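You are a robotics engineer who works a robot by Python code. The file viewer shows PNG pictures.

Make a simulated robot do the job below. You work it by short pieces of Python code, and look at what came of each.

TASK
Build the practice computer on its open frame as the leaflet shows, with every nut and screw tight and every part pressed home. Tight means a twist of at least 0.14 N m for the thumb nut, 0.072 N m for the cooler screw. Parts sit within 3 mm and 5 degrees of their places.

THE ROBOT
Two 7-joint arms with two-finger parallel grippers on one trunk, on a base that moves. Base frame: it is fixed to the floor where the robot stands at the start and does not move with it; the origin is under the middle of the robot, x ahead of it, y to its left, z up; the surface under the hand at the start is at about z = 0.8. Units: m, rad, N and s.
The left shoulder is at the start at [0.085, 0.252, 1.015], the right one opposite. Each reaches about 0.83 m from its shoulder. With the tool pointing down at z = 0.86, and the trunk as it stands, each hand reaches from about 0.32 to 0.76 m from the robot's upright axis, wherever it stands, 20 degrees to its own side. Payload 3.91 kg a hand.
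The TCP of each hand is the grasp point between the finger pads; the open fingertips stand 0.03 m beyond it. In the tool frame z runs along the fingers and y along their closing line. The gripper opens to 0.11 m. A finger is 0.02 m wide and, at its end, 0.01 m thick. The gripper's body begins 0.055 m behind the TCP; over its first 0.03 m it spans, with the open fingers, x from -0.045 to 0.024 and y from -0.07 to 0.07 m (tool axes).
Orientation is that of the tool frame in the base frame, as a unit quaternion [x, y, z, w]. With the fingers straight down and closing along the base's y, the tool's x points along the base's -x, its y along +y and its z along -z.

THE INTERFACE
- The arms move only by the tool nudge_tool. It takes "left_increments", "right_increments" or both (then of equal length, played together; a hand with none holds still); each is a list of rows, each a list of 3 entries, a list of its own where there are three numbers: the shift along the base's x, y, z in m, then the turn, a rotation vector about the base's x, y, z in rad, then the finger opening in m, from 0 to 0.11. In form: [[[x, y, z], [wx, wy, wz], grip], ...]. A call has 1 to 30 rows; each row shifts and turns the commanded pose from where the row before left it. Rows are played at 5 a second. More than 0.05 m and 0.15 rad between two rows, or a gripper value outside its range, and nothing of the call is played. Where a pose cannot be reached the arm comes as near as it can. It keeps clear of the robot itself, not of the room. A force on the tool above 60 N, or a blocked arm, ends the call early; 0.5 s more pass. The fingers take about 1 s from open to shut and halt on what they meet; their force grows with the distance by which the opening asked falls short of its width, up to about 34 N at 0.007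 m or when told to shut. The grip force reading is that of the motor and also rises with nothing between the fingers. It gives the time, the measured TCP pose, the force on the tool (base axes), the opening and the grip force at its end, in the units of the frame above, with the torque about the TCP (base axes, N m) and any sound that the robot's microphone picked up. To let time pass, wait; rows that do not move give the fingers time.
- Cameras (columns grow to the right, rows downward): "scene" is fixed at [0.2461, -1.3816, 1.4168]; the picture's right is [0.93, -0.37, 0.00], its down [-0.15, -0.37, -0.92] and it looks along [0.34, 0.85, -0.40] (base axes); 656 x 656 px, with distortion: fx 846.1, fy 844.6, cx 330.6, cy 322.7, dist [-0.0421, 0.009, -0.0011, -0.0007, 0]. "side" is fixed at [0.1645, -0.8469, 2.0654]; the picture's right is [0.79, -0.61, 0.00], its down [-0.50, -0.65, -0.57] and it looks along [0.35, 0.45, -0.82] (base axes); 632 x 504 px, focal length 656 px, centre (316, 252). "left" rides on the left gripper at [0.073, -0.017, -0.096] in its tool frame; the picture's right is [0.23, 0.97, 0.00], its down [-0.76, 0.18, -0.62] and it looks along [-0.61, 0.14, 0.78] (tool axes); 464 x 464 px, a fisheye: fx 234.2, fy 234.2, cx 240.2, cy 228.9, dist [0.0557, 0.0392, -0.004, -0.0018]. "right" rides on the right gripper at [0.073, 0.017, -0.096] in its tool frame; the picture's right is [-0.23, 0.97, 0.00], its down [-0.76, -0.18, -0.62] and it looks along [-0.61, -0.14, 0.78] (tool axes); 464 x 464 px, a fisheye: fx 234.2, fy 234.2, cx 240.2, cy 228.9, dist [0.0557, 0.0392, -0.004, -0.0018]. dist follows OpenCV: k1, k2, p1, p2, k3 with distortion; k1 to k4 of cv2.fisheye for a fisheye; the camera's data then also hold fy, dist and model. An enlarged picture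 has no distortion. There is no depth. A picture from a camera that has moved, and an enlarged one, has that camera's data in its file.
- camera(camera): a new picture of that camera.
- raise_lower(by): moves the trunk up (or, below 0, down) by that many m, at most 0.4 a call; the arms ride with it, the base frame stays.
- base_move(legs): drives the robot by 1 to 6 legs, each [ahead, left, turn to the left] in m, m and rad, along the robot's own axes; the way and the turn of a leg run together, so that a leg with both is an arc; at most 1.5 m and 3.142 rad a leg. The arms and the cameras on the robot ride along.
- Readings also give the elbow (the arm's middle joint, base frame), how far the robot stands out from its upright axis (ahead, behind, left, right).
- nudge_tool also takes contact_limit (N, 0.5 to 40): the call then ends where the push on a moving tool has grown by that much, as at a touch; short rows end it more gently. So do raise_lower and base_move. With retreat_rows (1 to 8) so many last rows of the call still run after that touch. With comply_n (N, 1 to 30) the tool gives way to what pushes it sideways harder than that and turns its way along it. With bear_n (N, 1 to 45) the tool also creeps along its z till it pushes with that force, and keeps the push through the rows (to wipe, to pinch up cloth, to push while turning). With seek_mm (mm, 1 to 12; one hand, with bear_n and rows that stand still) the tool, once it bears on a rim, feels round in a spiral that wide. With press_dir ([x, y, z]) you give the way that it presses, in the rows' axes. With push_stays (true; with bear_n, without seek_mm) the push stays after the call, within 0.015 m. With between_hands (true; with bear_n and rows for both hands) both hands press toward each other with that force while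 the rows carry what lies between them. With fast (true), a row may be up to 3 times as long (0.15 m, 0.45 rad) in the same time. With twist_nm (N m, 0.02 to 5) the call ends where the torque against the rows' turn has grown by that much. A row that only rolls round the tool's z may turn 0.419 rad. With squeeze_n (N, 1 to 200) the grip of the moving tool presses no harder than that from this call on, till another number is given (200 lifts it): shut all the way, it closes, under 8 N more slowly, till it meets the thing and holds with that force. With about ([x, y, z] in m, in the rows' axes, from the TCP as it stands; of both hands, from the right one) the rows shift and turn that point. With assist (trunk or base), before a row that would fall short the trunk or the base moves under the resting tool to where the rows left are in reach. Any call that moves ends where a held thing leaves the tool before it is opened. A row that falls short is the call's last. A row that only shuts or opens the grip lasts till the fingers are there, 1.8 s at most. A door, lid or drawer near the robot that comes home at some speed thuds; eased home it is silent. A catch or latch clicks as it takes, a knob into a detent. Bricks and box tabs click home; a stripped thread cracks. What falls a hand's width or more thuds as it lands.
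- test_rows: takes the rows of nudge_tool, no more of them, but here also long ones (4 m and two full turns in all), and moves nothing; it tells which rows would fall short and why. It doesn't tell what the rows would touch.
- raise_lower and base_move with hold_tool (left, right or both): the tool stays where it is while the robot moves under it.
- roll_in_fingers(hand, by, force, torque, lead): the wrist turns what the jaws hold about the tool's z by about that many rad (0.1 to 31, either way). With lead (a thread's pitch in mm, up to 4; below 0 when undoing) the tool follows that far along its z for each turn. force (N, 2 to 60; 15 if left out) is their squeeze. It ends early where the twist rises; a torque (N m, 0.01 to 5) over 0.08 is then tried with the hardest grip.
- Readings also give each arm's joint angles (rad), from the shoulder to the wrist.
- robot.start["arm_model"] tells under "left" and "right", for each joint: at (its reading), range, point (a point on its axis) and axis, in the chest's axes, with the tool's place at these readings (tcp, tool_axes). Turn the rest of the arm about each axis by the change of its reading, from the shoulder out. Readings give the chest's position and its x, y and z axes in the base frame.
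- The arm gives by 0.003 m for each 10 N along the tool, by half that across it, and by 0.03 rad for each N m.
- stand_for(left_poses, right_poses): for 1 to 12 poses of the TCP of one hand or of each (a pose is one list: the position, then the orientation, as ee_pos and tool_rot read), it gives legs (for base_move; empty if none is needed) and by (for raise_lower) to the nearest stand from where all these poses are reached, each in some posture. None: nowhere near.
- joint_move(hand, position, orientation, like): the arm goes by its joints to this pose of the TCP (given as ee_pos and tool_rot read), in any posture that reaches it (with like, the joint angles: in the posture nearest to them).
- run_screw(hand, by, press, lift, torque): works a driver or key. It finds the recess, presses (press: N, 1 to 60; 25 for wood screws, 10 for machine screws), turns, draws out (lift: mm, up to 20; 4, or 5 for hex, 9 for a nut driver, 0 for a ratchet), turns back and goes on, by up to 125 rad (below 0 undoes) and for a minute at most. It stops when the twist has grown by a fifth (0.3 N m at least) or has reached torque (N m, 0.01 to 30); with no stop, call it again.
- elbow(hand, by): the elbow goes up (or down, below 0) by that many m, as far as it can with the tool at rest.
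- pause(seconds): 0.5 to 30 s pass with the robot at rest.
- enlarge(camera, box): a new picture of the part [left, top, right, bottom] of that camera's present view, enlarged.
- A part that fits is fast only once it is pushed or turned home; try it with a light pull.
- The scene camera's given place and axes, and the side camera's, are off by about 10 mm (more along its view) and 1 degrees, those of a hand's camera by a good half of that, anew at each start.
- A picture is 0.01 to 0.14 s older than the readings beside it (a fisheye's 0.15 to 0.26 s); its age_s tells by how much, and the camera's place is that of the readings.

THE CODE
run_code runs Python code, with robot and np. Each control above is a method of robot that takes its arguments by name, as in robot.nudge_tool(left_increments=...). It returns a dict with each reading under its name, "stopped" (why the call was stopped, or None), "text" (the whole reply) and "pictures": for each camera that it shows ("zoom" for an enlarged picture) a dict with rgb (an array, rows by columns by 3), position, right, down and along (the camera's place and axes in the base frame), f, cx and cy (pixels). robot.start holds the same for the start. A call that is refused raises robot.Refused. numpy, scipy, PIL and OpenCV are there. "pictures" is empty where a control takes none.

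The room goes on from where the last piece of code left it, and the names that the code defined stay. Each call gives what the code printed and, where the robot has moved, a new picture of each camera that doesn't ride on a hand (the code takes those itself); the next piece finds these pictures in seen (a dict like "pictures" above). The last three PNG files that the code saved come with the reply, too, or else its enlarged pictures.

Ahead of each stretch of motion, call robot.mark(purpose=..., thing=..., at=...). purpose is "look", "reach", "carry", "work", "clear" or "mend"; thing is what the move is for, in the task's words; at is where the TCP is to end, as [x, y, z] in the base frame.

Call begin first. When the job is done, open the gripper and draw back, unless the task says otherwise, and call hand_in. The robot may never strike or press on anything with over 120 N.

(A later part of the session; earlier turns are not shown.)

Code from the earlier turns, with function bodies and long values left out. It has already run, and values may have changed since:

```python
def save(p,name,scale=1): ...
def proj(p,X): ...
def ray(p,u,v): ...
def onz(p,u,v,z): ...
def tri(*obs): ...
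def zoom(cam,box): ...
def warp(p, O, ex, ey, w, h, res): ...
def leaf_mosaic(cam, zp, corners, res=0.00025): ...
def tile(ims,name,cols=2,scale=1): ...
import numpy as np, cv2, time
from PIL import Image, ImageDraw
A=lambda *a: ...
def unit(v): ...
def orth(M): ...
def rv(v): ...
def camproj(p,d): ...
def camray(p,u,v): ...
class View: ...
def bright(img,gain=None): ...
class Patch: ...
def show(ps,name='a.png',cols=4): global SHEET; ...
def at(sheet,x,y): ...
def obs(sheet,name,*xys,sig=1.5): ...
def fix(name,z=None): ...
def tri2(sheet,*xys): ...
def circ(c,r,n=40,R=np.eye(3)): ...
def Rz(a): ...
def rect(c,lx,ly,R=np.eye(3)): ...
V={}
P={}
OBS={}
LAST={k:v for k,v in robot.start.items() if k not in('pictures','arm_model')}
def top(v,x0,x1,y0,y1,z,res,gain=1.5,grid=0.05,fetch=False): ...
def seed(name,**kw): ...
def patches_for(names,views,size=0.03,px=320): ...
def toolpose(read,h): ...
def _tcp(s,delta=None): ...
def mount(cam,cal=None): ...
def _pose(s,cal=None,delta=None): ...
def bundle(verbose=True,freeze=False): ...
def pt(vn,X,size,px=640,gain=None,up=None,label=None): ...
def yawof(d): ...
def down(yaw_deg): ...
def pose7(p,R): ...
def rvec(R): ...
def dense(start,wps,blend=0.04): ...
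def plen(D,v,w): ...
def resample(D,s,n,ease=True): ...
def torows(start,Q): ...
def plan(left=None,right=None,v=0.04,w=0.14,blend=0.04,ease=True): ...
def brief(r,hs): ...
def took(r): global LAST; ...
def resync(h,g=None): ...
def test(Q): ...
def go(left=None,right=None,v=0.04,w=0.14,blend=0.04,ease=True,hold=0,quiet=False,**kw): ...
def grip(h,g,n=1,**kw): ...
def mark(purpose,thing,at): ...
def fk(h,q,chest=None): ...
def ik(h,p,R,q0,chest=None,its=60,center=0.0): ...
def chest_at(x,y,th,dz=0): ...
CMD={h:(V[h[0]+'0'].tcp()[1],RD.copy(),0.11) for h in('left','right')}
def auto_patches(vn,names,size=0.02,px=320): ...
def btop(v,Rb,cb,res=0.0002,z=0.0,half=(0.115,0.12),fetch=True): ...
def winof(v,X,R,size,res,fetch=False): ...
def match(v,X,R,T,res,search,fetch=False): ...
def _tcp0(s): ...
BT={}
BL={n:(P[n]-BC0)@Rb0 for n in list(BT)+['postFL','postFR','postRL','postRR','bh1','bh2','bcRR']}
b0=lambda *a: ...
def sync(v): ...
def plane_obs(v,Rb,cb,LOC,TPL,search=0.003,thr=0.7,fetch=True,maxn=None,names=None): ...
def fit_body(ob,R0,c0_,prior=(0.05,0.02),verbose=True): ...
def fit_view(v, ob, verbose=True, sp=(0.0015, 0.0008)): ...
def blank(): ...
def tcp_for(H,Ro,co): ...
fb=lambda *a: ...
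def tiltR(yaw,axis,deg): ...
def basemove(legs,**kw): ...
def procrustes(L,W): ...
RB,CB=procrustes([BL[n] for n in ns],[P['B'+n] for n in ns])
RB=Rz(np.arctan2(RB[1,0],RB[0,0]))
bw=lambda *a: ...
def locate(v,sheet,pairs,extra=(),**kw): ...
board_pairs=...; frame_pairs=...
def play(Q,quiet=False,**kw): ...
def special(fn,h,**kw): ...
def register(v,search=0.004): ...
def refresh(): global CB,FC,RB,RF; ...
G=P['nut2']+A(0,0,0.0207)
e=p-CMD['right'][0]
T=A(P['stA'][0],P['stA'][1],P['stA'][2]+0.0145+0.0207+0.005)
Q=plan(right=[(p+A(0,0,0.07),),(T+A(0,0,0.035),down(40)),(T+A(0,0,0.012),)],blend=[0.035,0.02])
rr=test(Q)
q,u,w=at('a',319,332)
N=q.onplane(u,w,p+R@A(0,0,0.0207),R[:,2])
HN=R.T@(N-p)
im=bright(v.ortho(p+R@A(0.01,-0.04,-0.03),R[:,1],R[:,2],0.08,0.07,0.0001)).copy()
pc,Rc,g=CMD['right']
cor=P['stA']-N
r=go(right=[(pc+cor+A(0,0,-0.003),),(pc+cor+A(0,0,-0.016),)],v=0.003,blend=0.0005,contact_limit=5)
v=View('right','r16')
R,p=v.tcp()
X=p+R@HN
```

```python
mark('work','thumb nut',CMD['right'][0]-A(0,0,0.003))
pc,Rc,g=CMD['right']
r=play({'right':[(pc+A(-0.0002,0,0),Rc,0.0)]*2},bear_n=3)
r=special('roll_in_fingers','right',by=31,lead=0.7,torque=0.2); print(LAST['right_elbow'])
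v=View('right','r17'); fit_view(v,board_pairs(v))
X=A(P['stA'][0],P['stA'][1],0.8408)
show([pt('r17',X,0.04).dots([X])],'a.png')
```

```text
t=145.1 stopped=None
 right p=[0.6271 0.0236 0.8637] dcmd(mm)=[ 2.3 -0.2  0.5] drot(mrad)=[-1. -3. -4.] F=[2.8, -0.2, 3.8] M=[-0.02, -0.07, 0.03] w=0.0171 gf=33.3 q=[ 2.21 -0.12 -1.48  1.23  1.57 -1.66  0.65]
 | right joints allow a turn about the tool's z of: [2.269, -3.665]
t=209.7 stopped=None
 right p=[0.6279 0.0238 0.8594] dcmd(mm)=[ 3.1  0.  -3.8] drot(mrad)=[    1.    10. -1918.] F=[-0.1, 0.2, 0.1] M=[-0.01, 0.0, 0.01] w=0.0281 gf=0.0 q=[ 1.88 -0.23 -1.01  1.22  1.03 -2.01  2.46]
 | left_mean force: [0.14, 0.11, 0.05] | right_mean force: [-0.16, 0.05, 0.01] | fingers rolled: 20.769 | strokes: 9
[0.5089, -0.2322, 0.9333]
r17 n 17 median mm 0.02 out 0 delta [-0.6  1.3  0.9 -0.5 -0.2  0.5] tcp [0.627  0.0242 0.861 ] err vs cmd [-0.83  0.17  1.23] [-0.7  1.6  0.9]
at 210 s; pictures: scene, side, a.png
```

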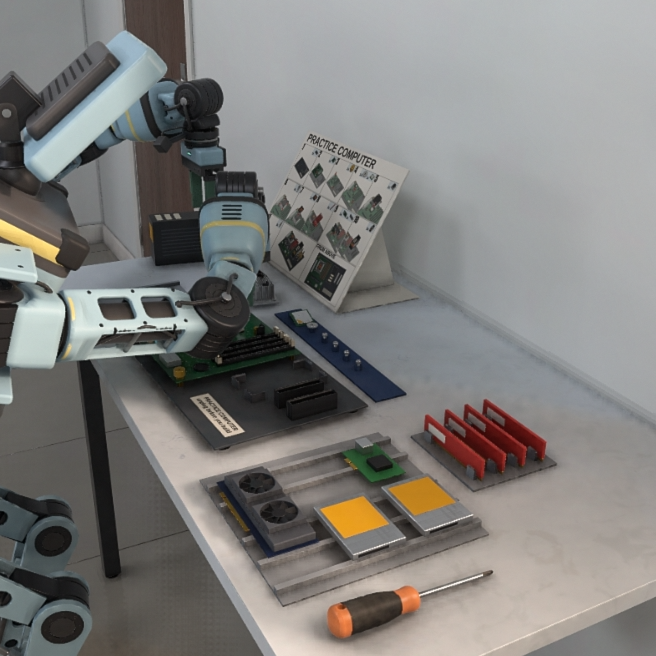

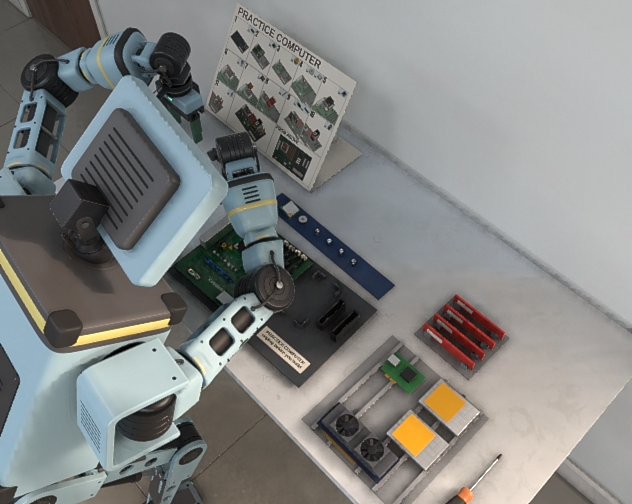

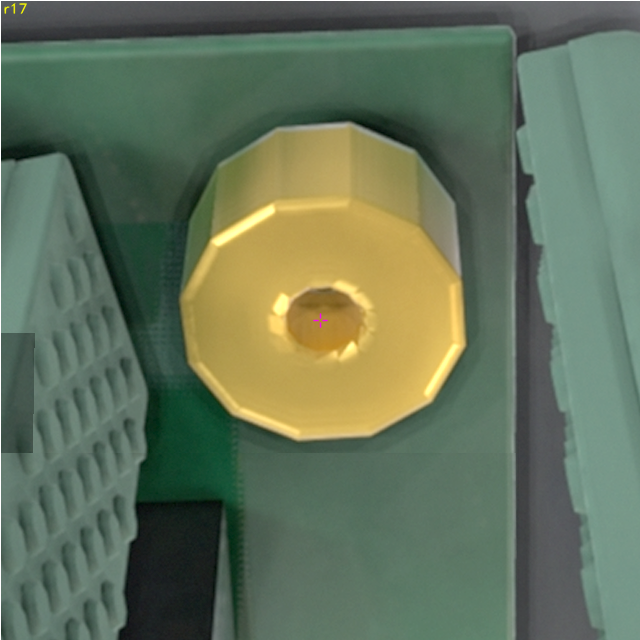

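```python
r=special('roll_in_fingers','right',by=15,lead=0.7,torque=0.2); print(LAST['right_elbow'])
v=View('right','r18'); fit_view(v,board_pairs(v))
X=A(P['stA'][0],P['stA'][1],0.8408)
show([pt('r18',X,0.04).dots([X])],'a.png')
```

```text
t=251.6 stopped=the twist at the wrist rose to the torque asked for
 right p=[0.6281 0.0238 0.859 ] dcmd(mm)=[ 0.3 -0.2 -0.7] drot(mrad)=[  -3.  -25. 1978.] F=[-0.1, 0.6, -0.3] M=[0.0, -0.01, -0.03] w=0.0279 gf=0.0 q=[ 1.92 -0.2  -1.09  1.23  1.12 -1.95  0.51]
 | left_mean force: [-0.26, -0.11, 0.13] | right_mean force: [0.11, -0.02, -0.19] | fingers rolled: 7.4 | strokes: 5 | stopped: the twist at the wrist rose to the torque asked for
[0.5148, -0.2445, 0.9438]
r18 n 18 median mm 0.04 out 0 delta [-0.6 -0.2 -0.  -1.  -0.2  0.8] tcp [0.6272 0.0245 0.8606] err vs cmd [-0.84  0.69  1.38] [-0.6  0.  -0.1]
at 252 s; pictures: scene, side, a.png
```

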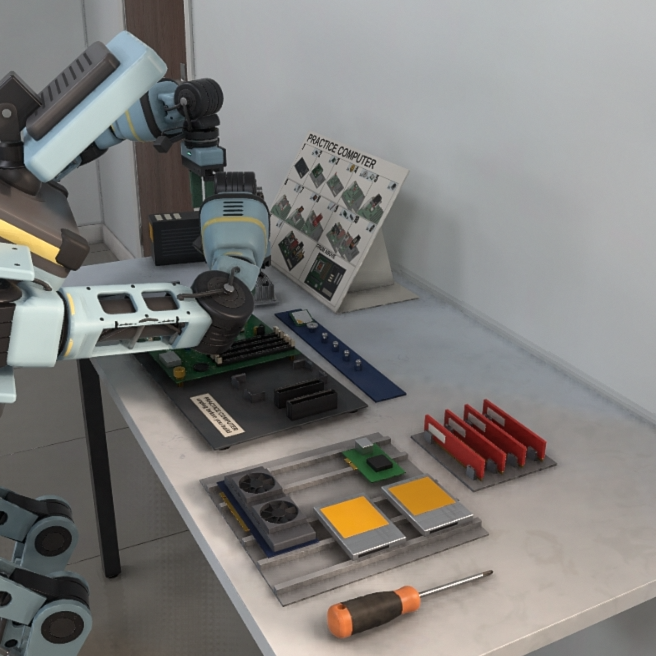

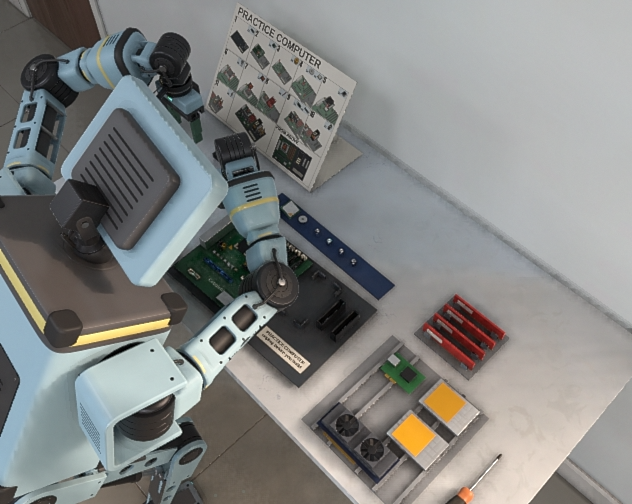

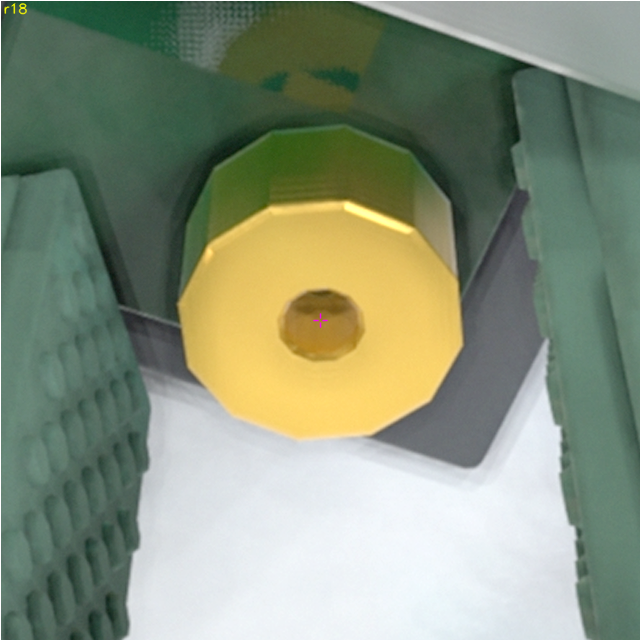

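```python
for vn in('r15','r16','r17','r18'): register(V[vn])
bundle(False); refresh()
ns=[n for n in BT if sum(k[0]==n for k in OBS)>1]
Rb0,BC0=procrustes([BL[n] for n in ns],[P[n] for n in ns]); Rb0=Rz(np.arctan2(Rb0[1,0],Rb0[0,0])); print(BC0)
loc0=lambda X:(X-BC0)@Rb0
locB=lambda X:(X-CB)@RB
Hc=A(-0.0575,-0.0895,0.004)
show([pt('c0',b0(*Hc),0.034,480),pt('l0',b0(*Hc),0.034,480),pt('r8',bw(*Hc),0.034,480),pt('r11',bw(*Hc),0.034,480),pt('d5',bw(*Hc),0.034,480),pt('c0',P['cell'],0.034,480)],'a.png',3)
Sc=A(0.04,0.028,0.004)
show([pt('c0',b0(*Sc),0.065),pt('l1',b0(*Sc),0.065),pt('l0',b0(*Sc),0.065),pt('r15',bw(*Sc),0.065)],'b.png',2)
for n in['cell','cpu1','cpu2','cpu3','cpu4']: print(n,P[n])
```

```text
[ 0.5471 -0.0913  0.8256] [ 0.5464 -0.0913  0.8233] [-0.0002  0.      0.0006]
[0.4834 0.1702 0.8126]
cell [ 0.7365 -0.0648  0.8168]
cpu1 [ 0.7167 -0.0386  0.8051]
cpu2 [ 0.7131 -0.0036  0.8184]
cpu3 [ 0.7503 -0.0002  0.8186]
cpu4 [ 0.7538 -0.0347  0.8056]
at 252 s; pictures: a.png, b.png
```

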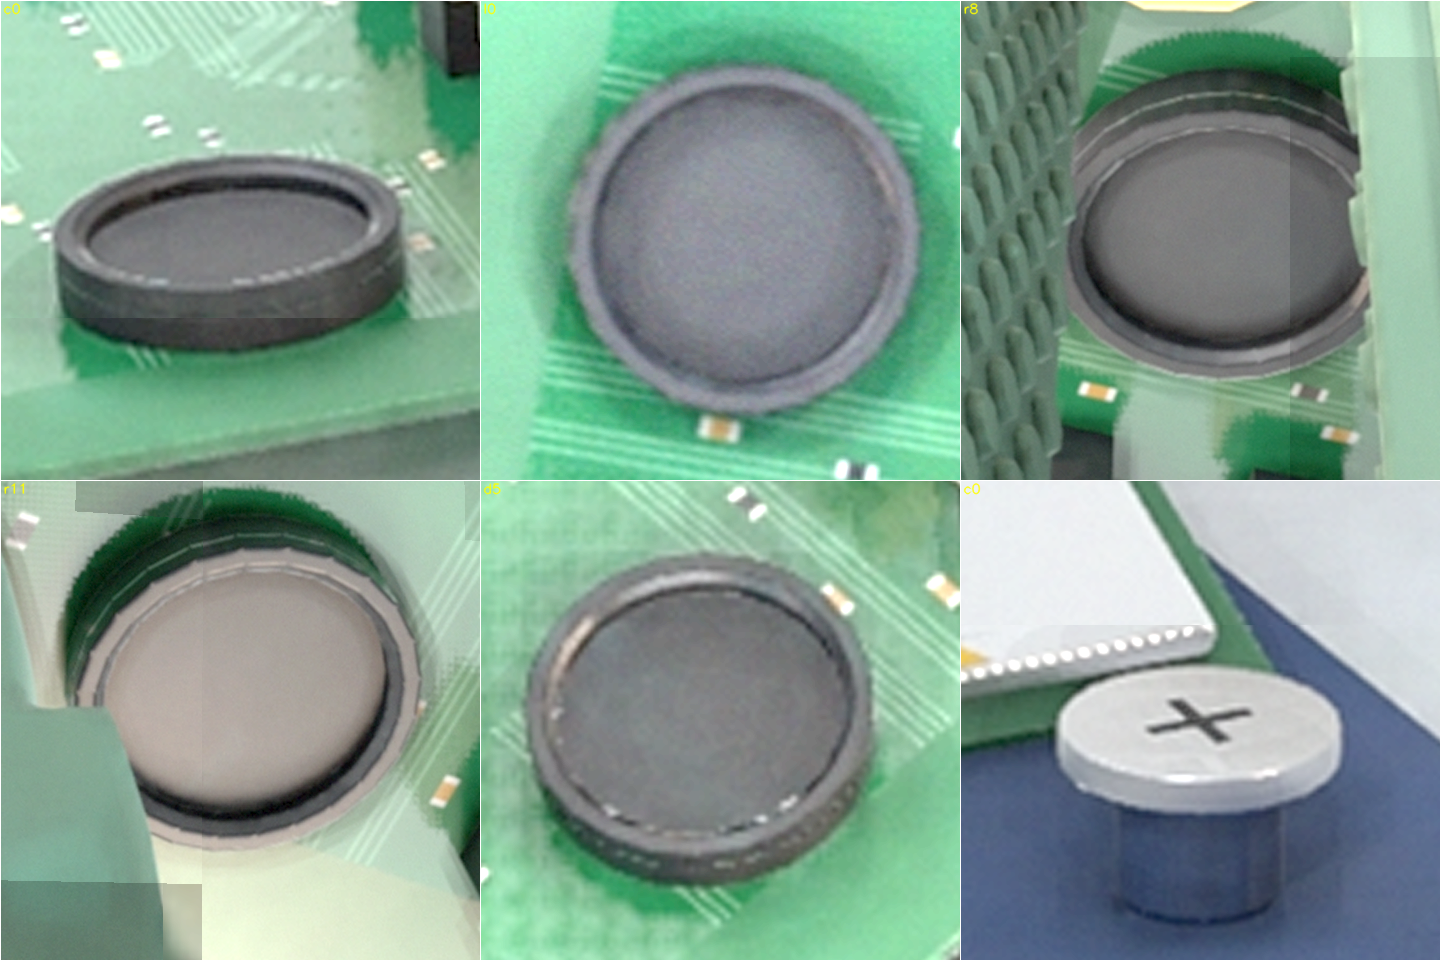

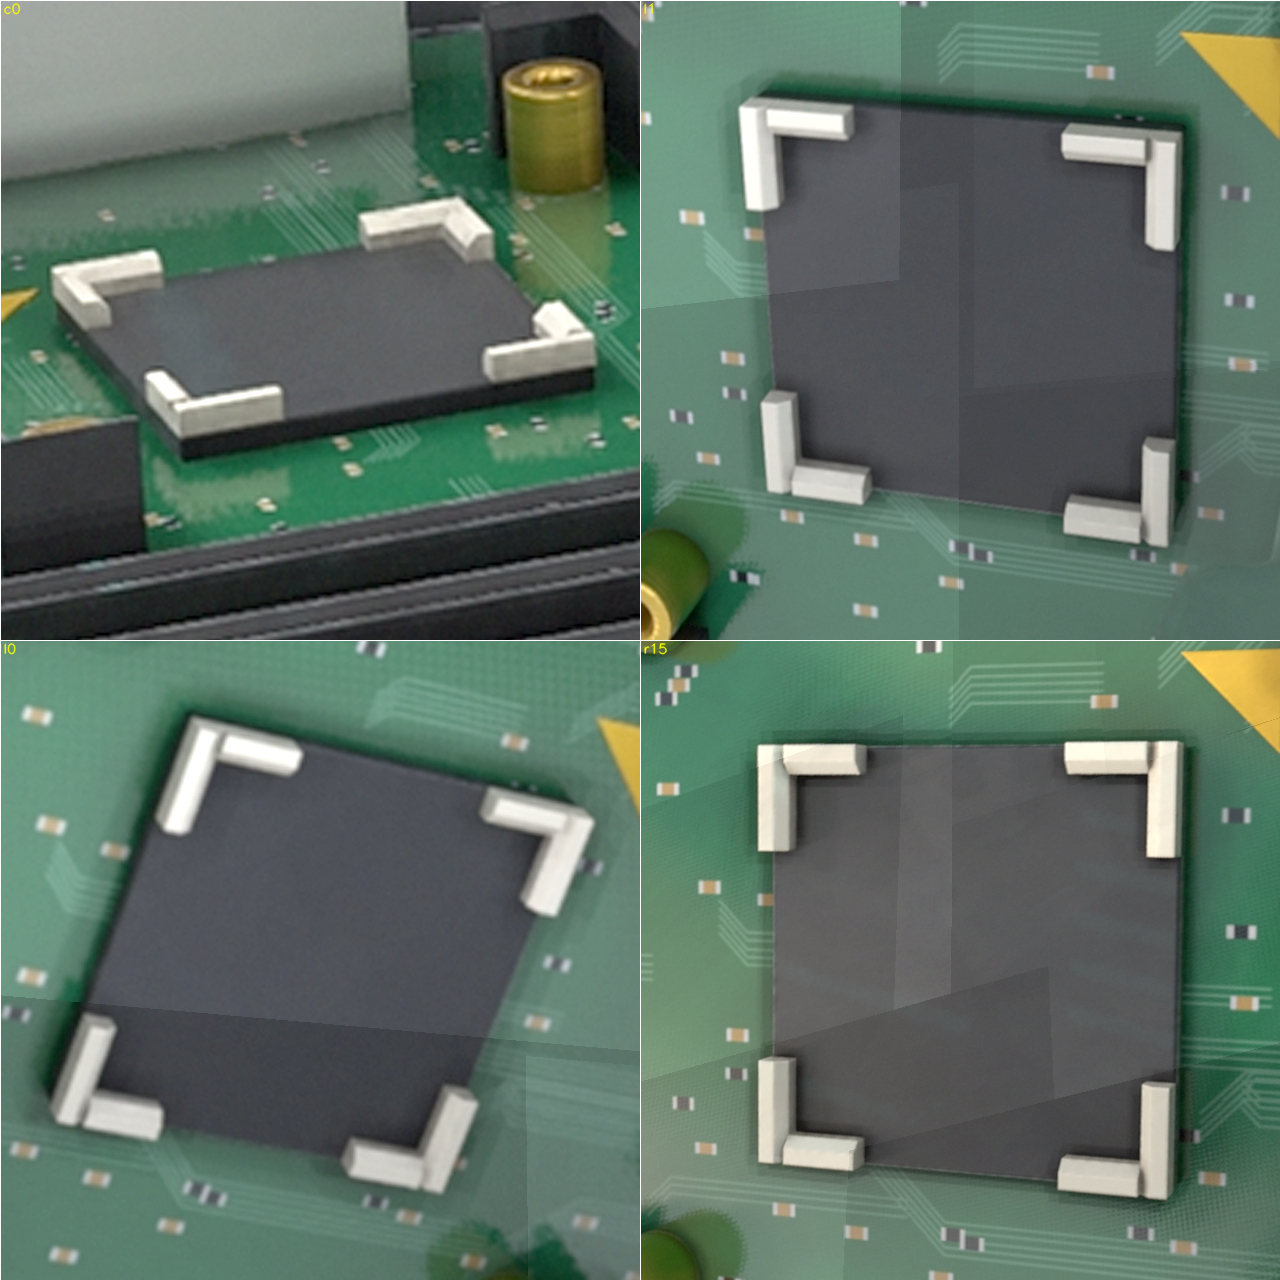

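```python
INIT={'l0','l1','r0','c0','d0'}
def bpose(vn): return (Rb0,BC0) if vn in INIT else (RB,CB)
def triL(sheet,*xys):
    M=np.zeros((3,3)); b=np.zeros(3); L=[]
    for x,y in xys:
        q,u,w=at(sheet,x,y); o,d=q.world(u,w); R,c=bpose(q.v.name); o=(o-c)@R; d=d@R
        Q=np.eye(3)-np.outer(d,d); M+=Q; b+=Q@o; L.append((Q,o))
    X=np.linalg.solve(M,b); print(np.round(X*1000,1),[round(1000*float(np.linalg.norm(Q@(X-o))),1) for Q,o in L]); return X
HOLD=triL('a',(228.5,222),(749,236),(249,700),(699.5,702))
print('socket outer top corners')
for xy in [((51,266),(1181,134),(595,820),(1183,741)),((177,404),(739,101),(197,722),(757,744)),((595,333),(766,492),(54,1122),(759,1162)),((461,197),(1169,546),(445,1192),(1172,1198))]: triL('b',*xy)
print('socket floor corner'); triL('b',(181,436),(764,93))
print([np.round(loc0(P[n])*1000,1) for n in('postFL','postFR','postRL','postRR')])
c=[P['cpu%d'%i] for i in(1,2,3,4)]; CPUc=np.mean(c,0); ex=unit(c[2]-c[1]+c[3]-c[0]); ey=unit(c[1]-c[0]+c[2]-c[3]); n=unit(np.cross(ex,ey)); print(CPUc,ex,ey,n,np.linalg.norm(c[2]-c[1]),np.linalg.norm(c[1]-c[0]))
blank()
```

```text
[-57.9 -87.6   4.7] [0.2, 0.3, 0.1, 0.2]
socket outer top corners
[18.1 50.6  5.6] [0.4, 0.6, 0.2, 0.2]
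[17.9  6.   6. ] [0.6, 0.4, 0.5, 0.2]
[62.3  6.   6. ] [0.2, 0.0, 0.3, 0.2]
[62.3 50.5  5.7] [0.3, 0.1, 0.1, 0.2]
socket floor corner
[18.3  7.4  2.4] [0.4, 0.4]
[array([ 2.8, 65.7, 11.2]), array([ 2.7, -9.3, 11.2]), array([77.6, 65.2, 11.2]), array([77.7, -9.5, 11.2])]
[ 0.7335 -0.0193  0.8119] [0.995  0.0998 0.0087] [-0.095   0.9314  0.3514] [ 0.027  -0.3505  0.9362] 0.037306481260402376 0.03760062432731071
at 252 s; pictures: z.png
```

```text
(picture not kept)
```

```python
HOLD=A(-0.058,-0.0875,0.0048); SOCK=A(0.0402,0.0282,0.003)
def soft(Q,h,dzs=(0.007,0.003,0.001,0,0),axis=(0,0,1),top=0.012):
    p,R,g=Q[h][-1]; ax=A(axis); T=p-ax*top
    Q[h]=Q[h]+[(T+ax*dz,R,g) for dz in dzs]
    for k in Q:
        if k!=h: Q[k]=Q[k]+[Q[k][-1]]*(len(Q[h])-len(Q[k]))
    return Q
def checked(Q,**kw):
    rr=test(Q); assert 'every row' in rr['text']; return play(Q,**kw)
p,R,g=CMD['right']
G=P['cell']+A(0,0,0.03-0.0023)
mark('reach','coin cell',G)
Q=plan(right=[(p+A(0,0,0.055),),(G+A(0,0,0.06),down(6),0.03),(G+A(0,0,0.010+0.012),)],blend=[0.02,0.02])
checked(soft(Q,'right'))
v=View('right','r19'); print(v.tcp()[1]-CMD['right'][0]); c=View('scene','c19'); d=View('side','d19')
fit_view(v,board_pairs(v)) if False else None
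show(auto_patches('r19',['cell','cpu1','cpu2','cpu3','cpu4','s1'],0.025)+[pt('c19',P['cell']+A(0,0,0.005),0.05,320)],'a.png'); save(v.base,'b.png',1.5)
```

```text
test 14 rows: every row is in reach
t=254.5 stopped=None
 right p=[ 0.735  -0.0634  0.8561] dcmd(mm)=[-1.5  1.4  1.6] drot(mrad)=[-0.  2.  3.] F=[-0.9, 0.3, 0.5] M=[-0.01, -0.01, 0.02] w=0.0300 gf=0.0 q=[ 2.12 -0.05 -1.31  0.92  1.35 -1.74  0.83]
 | right joints allow a turn about the tool's z of: [2.094, -3.84]
[-0.0017  0.0007  0.0015]
at 255 s; pictures: scene, side, a.png, b.png
```

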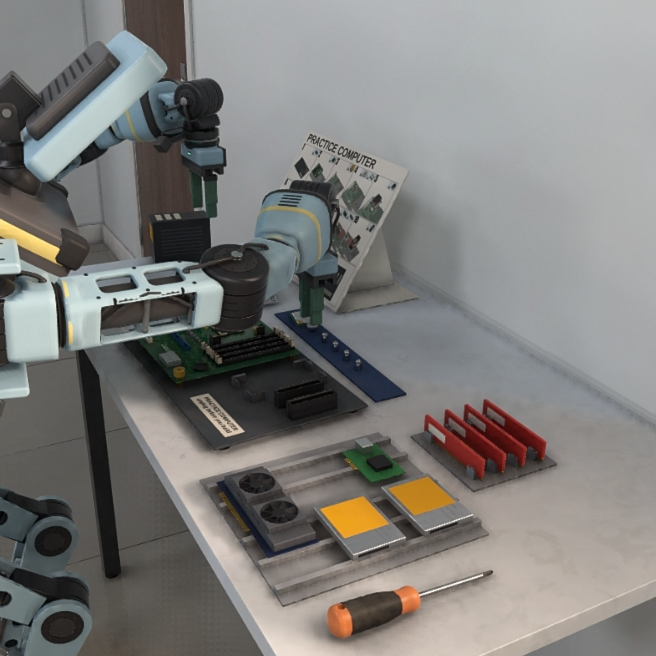

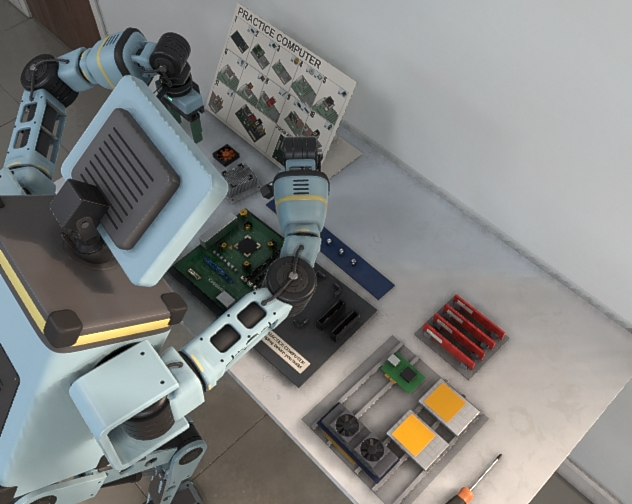

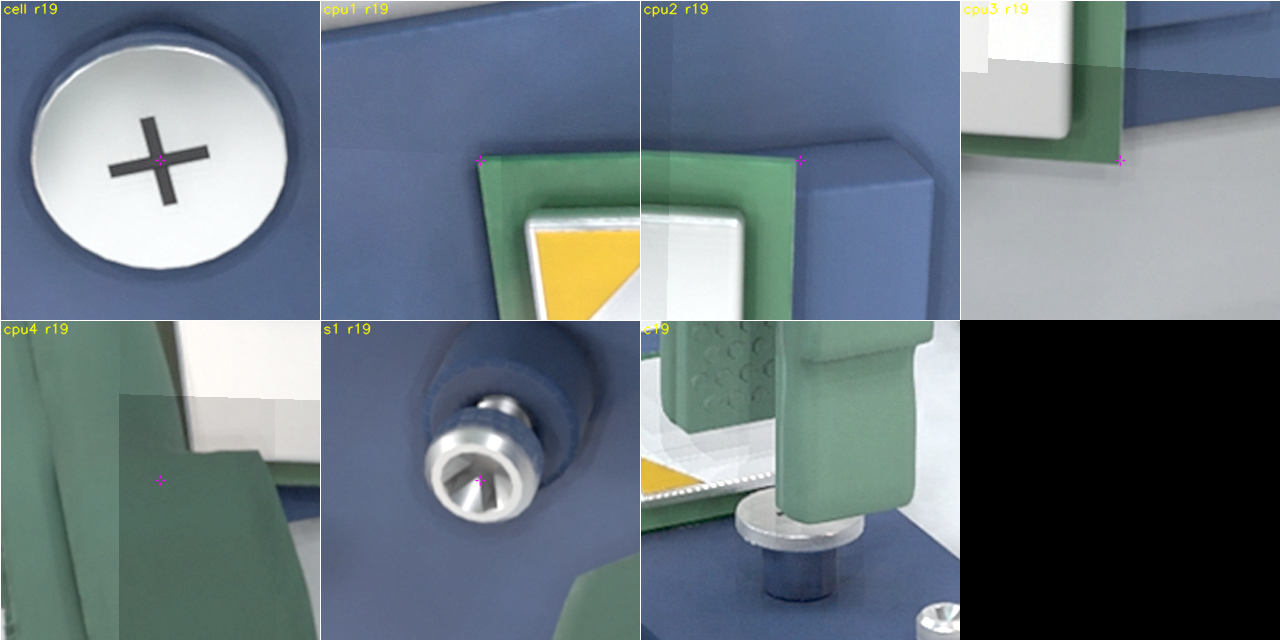

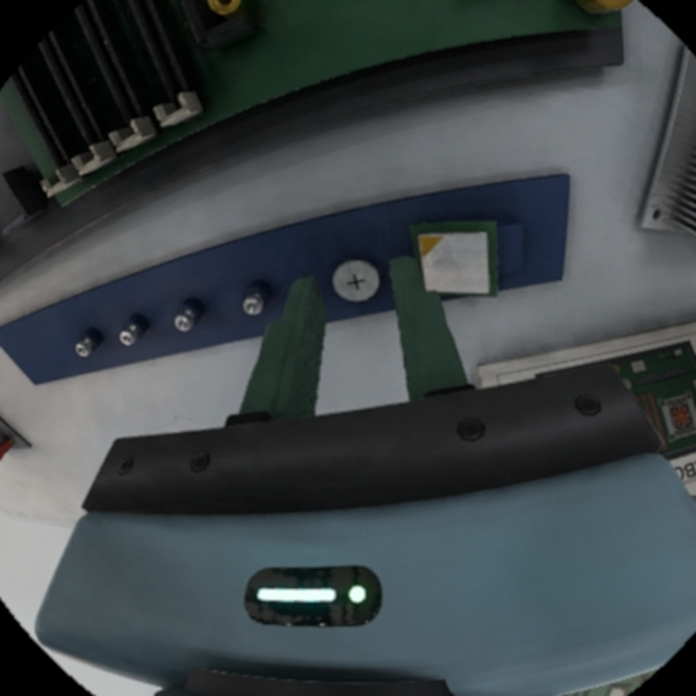

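```python
v=V['r19']; R,p=locate(v,'a',[('cell',(159,161)),('cpu1',(476,161)),('cpu2',(796,163)),('cpu3',(1119,163))])
def fingers(q,R,p,w,col=(255,0,255)):
    for sy in(-1,1):
        for y in(w/2+0.0009,w/2+0.0105):
            q.line([p+R@A(x,sy*y,z) for x,z in((-.0098,0.003),(-.0098,.03),(.0098,.03),(.0098,0.003))],col,closed=False)
    return q
q=pt('c19',p+R@A(0,0,0.025),0.05); fingers(q,R,p,0.03); q.line(circ(P['cell'],0.01),(0,255,255))
q2=pt('r19',p+R@A(0,0,0.03),0.06); fingers(q2,R,p,0.03); q2.line(circ(P['cell'],0.01),(0,255,255))
show([q,q2],'a.png')
```

```text
r19 n 4 median mm 0.14 out 0 delta [-0.3  0.1  0.1 -0.2  0.2  0.1] tcp [ 0.7346 -0.0639  0.8561] err vs cmd [-1.87  0.85  1.57] [-0.7  1.6  2.8]
at 255 s; pictures: a.png
```

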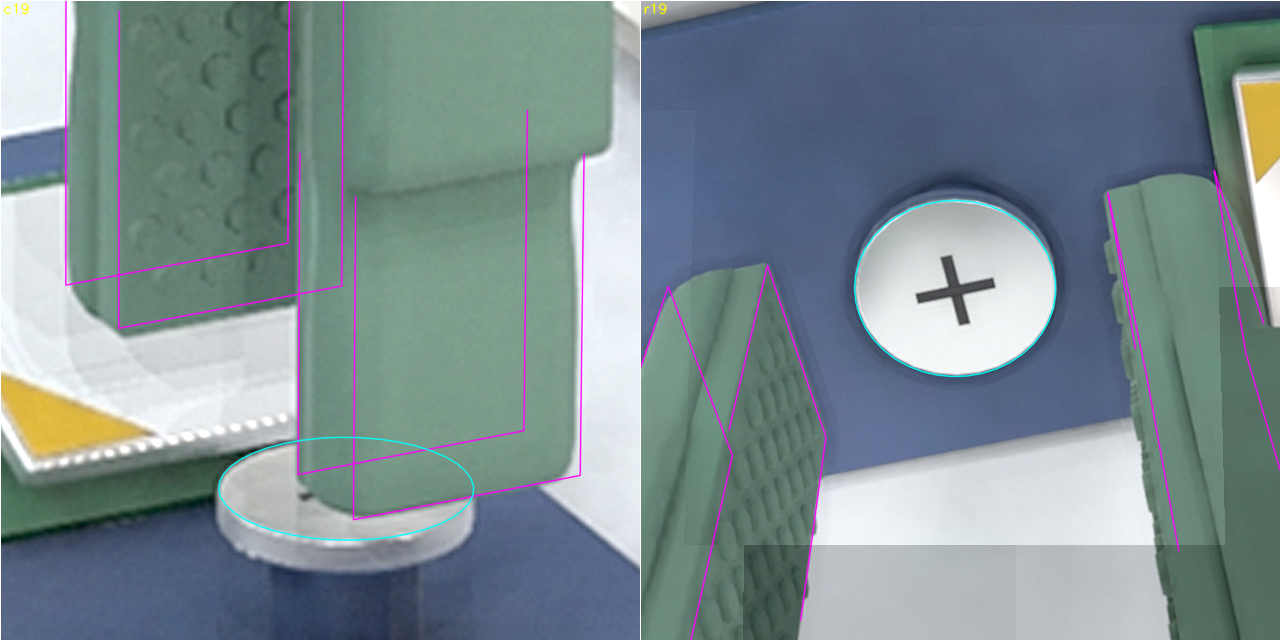

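```python
e=p-CMD['right'][0]
r=go(right=[(G-0.8*e+A(0,0,0.0002),)],v=0.004,hold=1)
v=View('right','r20'); c=View('scene','c20'); R,p=v.tcp(); print(p-G)
q=pt('c20',p+R@A(0,0,0.025),0.05); fingers(q,R,p,0.03); q.line(circ(P['cell'],0.01),(0,255,255))
show([q],'b.png')
show(auto_patches('r20',['cell','cpu1','cpu2','cpu3'],0.025),'a.png')
```

```text
t=255.6 stopped=None
 right p=[ 0.7356 -0.0653  0.8451] dcmd(mm)=[-2.4  0.2  1.7] drot(mrad)=[-0.  2.  3.] F=[-1.2, -0.3, 0.1] M=[0.0, 0.03, 0.0] w=0.0300 gf=0.2 q=[ 2.1  -0.04 -1.31  0.92  1.35 -1.73  0.83]
 | right joints allow a turn about the tool's z of: [2.094, -3.84]
[-0.0007 -0.0012  0.0011]
at 256 s; pictures: scene, side, b.png, a.png
```

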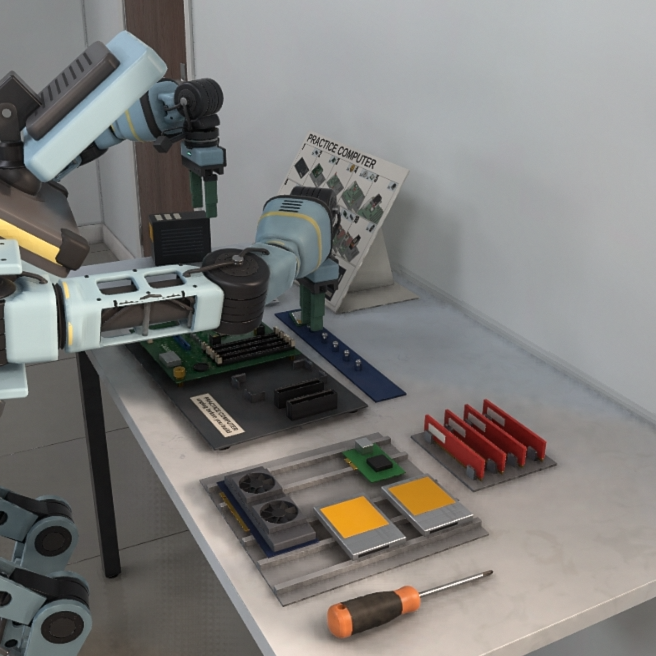

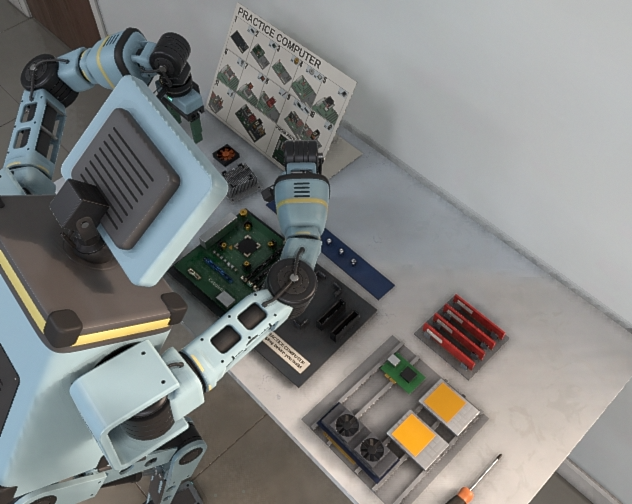

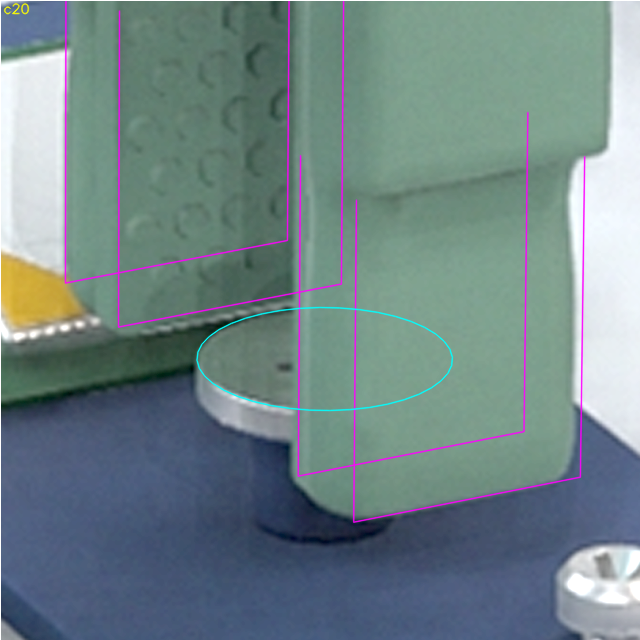

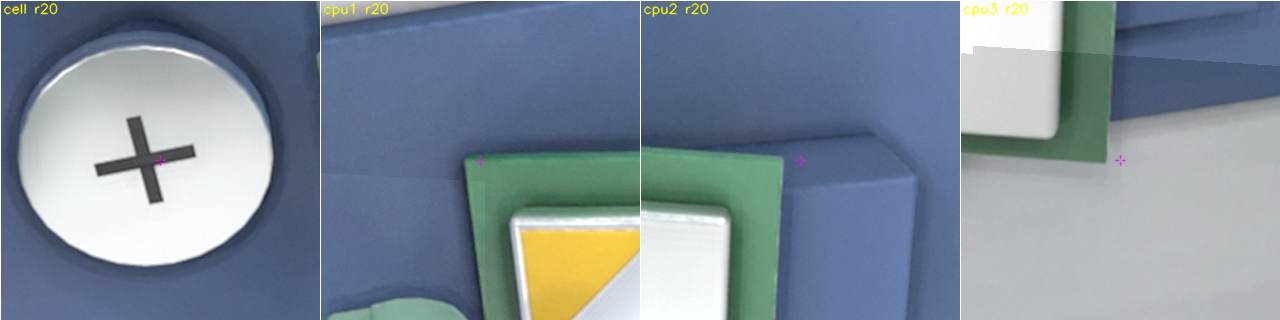

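```python
R,p=locate(v,'a',[('cell',(145,160)),('cpu1',(464,158)),('cpu2',(783,160)),('cpu3',(1106,162))])
e=p-CMD['right'][0]; dz=(G[2]+0.0003)-p[2]; print(dz)
pc,Rc,g=CMD['right']
r=play({'right':[(pc+A(0.0004,0,dz),Rc,0.026),(pc+A(0.0004,0,dz),Rc,0.026),(pc+A(0.0004,0,dz),Rc,0.0)]})
if r['right_finger_force']<20: r=grip('right',0.0)
assert 0.016<r['right_width']<0.022
ZC=0.028  # cell top in tool z
pc,Rc,g=CMD['right']
T=bw(*HOLD)+A(0,0,0.0032+ZC+0.004)-e
mark('carry','coin cell',bw(*HOLD)+A(0,0,0.03))
Q=plan(right=[(pc+A(0,0,0.07),),(T+A(0,0,0.045),down(9)),(T+A(0,0,0.012),)],blend=[0.035,0.02])
checked(soft(Q,'right'))
v=View('right','r21'); c=View('scene','c21'); fit_view(v,board_pairs(v)+frame_pairs(v))
R,p=v.tcp(); X=p+R@A(0,0,ZC)
show([pt('r21',X,0.045).dots([X]).line(circ(bw(*HOLD),0.0123)),pt('c21',X-A(0,0,0.005),0.05).dots([X]).line(circ(bw(*HOLD),0.0123))],'a.png')
```

```text
r20 n 4 median mm 0.17 out 0 delta [-0.4  0.1  0.3  0.   1.2  0.1] tcp [ 0.7358 -0.0647  0.8458] err vs cmd [-2.22  0.76  2.35] [0.5 2.  3.3]
-0.0009881754264333686
t=256.6 stopped=None
 right p=[ 0.7364 -0.0643  0.8452] dcmd(mm)=[-2.   1.2  2.8] drot(mrad)=[-0.  2. -1.] F=[0.0, -0.2, 0.3] M=[0.01, -0.04, 0.0] w=0.0187 gf=33.5 q=[ 2.1  -0.05 -1.31  0.91  1.34 -1.73  0.83]
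 | left_mean force: [0.26, -0.21, -0.09] | right_mean force: [0.01, -0.1, -0.17] | right joints allow a turn about the tool's z of: [2.094, -3.84]
test 16 rows: every row is in reach
t=260.0 stopped=None
 right p=[ 0.5033 -0.1869  0.8637] dcmd(mm)=[-2.8  0.8  0.5] drot(mrad)=[-2. -0.  1.] F=[0.5, 0.2, 0.5] M=[-0.02, -0.02, 0.03] w=0.0187 gf=34.0 q=[ 2.18  0.57 -1.42  2.22  1.66 -1.69  1.49]
 | right joints allow a turn about the tool's z of: [1.571, -4.363]
r21 n 42 median mm 0.05 out 0 delta [ 1.8  0.1  1.3  0.3 -0.2  0.7] tcp [ 0.5043 -0.1866  0.865 ] err vs cmd [-1.74  1.08  1.77] [ 1.6 -0.4  2. ]
at 260 s; pictures: scene, side, a.png
```

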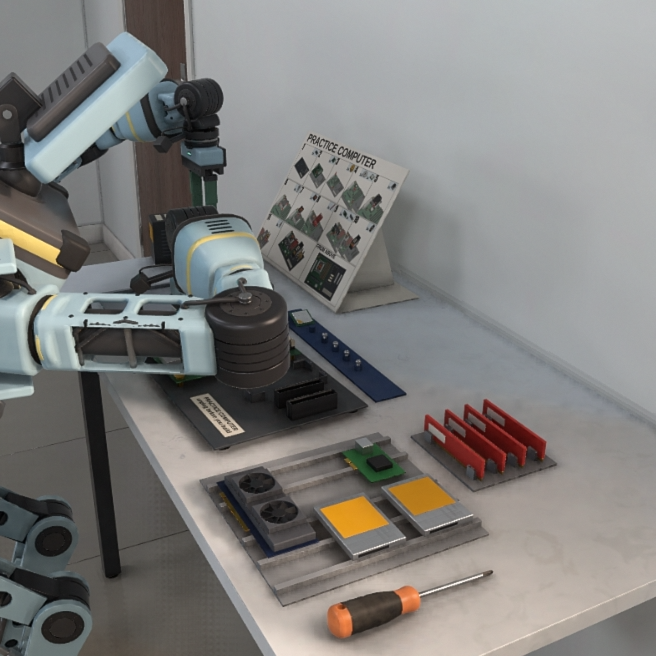

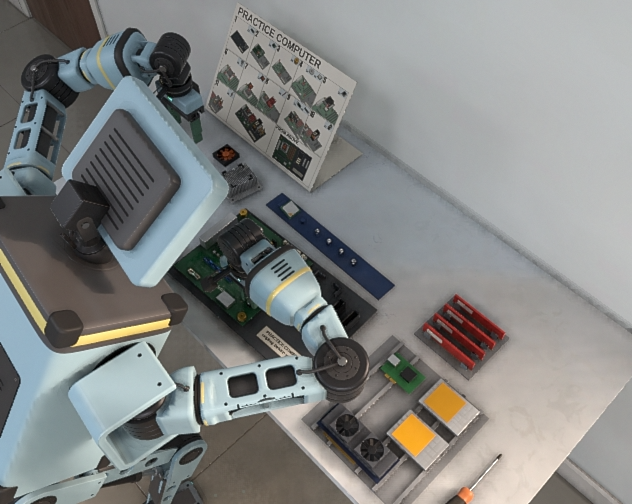

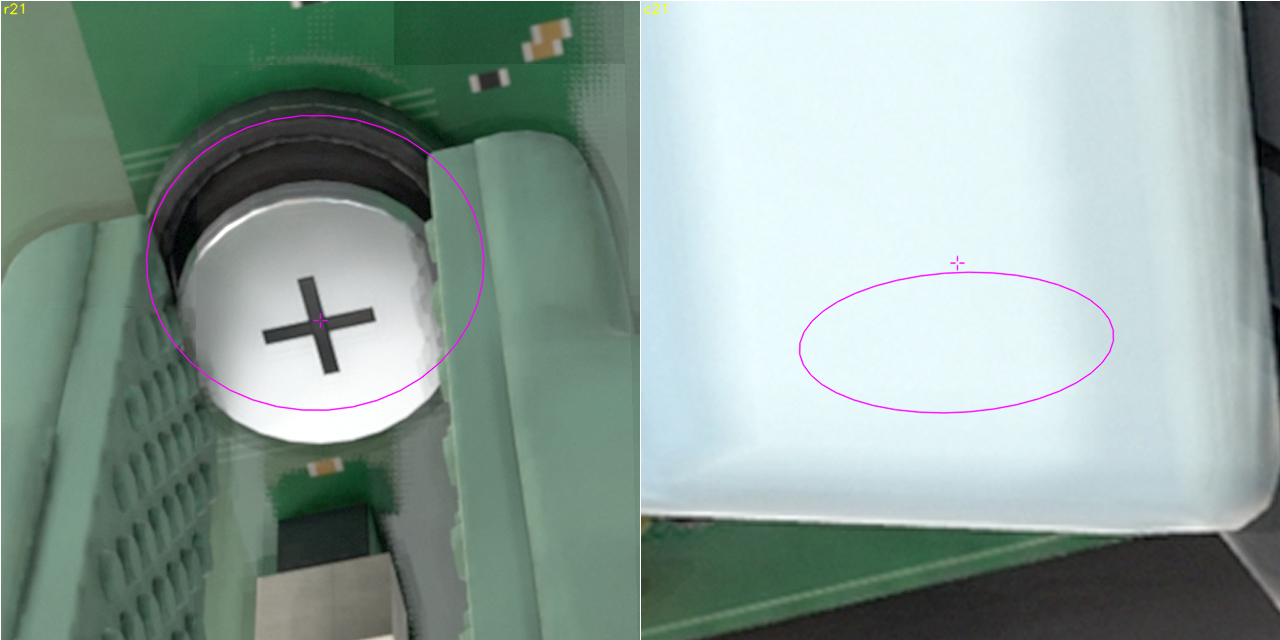

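```python
q,u,w=at('a',319,326); N=q.onplane(u,w,p+R@A(0,0,0.0285),R[:,2]); HN=R.T@(N-p); cor=bw(*HOLD)-N; print(HN,cor); cor[2]=0
pc,Rc,g=CMD['right']
r=go(right=[(pc+cor+A(0,0,-0.002),),(pc+cor+A(0,0,-0.009),)],v=0.002,blend=0.0005,contact_limit=5)
v=View('right','r22'); fit_view(v,board_pairs(v)+frame_pairs(v))
R,p=v.tcp(); X=p+R@HN; print('cell top local',locB(X)*1000,'tips',locB(p+R@A(0,0,0.03))*1000)
show([pt('r22',X,0.045).dots([X]).line(circ(bw(*HOLD),0.0123))],'a.png')
```

```text
[-0.0007 -0.0003  0.0285] [-0.0013 -0.0002 -0.0061]
t=261.5 stopped=stopped in row 5 (right hand): the force on the tool changed by as much as was asked; the commanded pose now lies on the row's line, as far along as the tool got
 right p=[ 0.5028 -0.187   0.8602] dcmd(mm)=[-2.   0.9 -0.1] drot(mrad)=[-2. -0.  1.] F=[0.4, -1.0, 0.5] M=[-0.01, -0.01, -0.01] w=0.0187 gf=34.4 q=[ 2.17  0.57 -1.43  2.22  1.65 -1.69  1.49]
 | right joints allow a turn about the tool's z of: [1.571, -4.363] | stopped in row 5 (right hand): the force on the tool changed by as much as was asked; the commanded pose now lies on the row's line, as far along as the tool got
r22 n 42 median mm 0.05 out 0 delta [ 1.5  0.1  0.5  0.1 -0.4  0.5] tcp [ 0.5037 -0.1866  0.8611] err vs cmd [-1.09  1.28  0.77] [ 1.  -0.8  1.9]
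cell top local [-57.315  -87.4296   7.0075] tips [-58.0619 -87.1732   5.507 ]
at 261 s; pictures: scene, side, a.png
```

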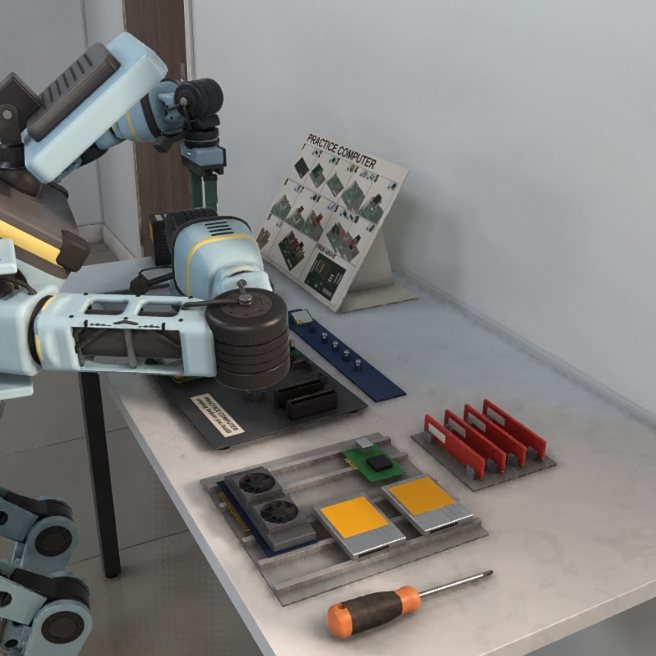

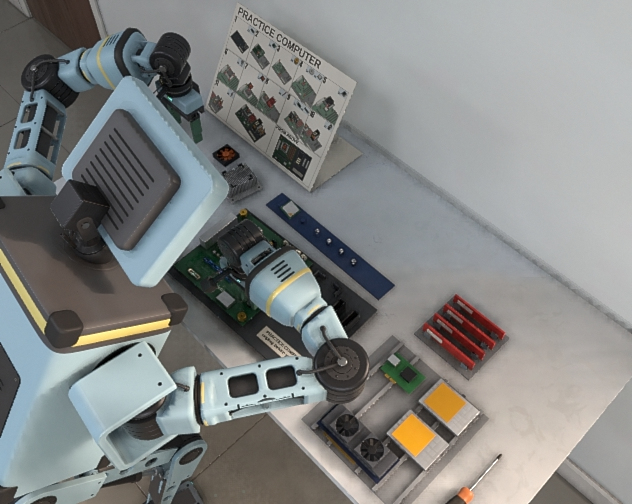

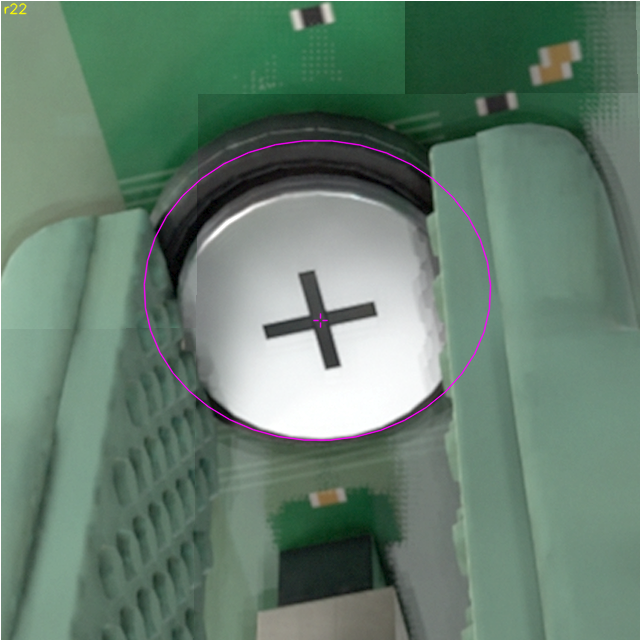

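```python
pc,Rc,g=CMD['right']; p1=pc+RB@A(-0.0005,0,-0.0005)
r=play({'right':[(p1,Rc,0.0),(p1,Rc,0.0),(p1,Rc,0.026),(p1+A(0,0,0.004),Rc,0.026),(p1+A(0,0,0.007),Rc,0.02)]})
v=View('right','r23'); fit_view(v,board_pairs(v)+frame_pairs(v))
X=bw(HOLD[0],HOLD[1],0.0062)
show([pt('r23',X,0.045).dots([X]).line(circ(bw(*HOLD),0.0123))],'a.png')
```

```text
t=262.9 stopped=None
 right p=[ 0.5039 -0.1871  0.8669] dcmd(mm)=[-0.4  0.9  0.1] drot(mrad)=[ 0. -2.  1.] F=[-0.1, -0.3, 0.5] M=[0.03, 0.01, 0.01] w=0.0206 gf=0.0 q=[ 2.18  0.58 -1.41  2.22  1.66 -1.7   1.49]
 | right joints allow a turn about the tool's z of: [1.571, -4.363]
r23 n 44 median mm 0.07 out 0 delta [ 1.2  0.5  1.7 -0.2 -0.2 -2.7] tcp [ 0.5033 -0.1872  0.8647] err vs cmd [-1.    0.73 -2.13] [ 2.  -1.6  1.8]
at 263 s; pictures: scene, side, a.png
```

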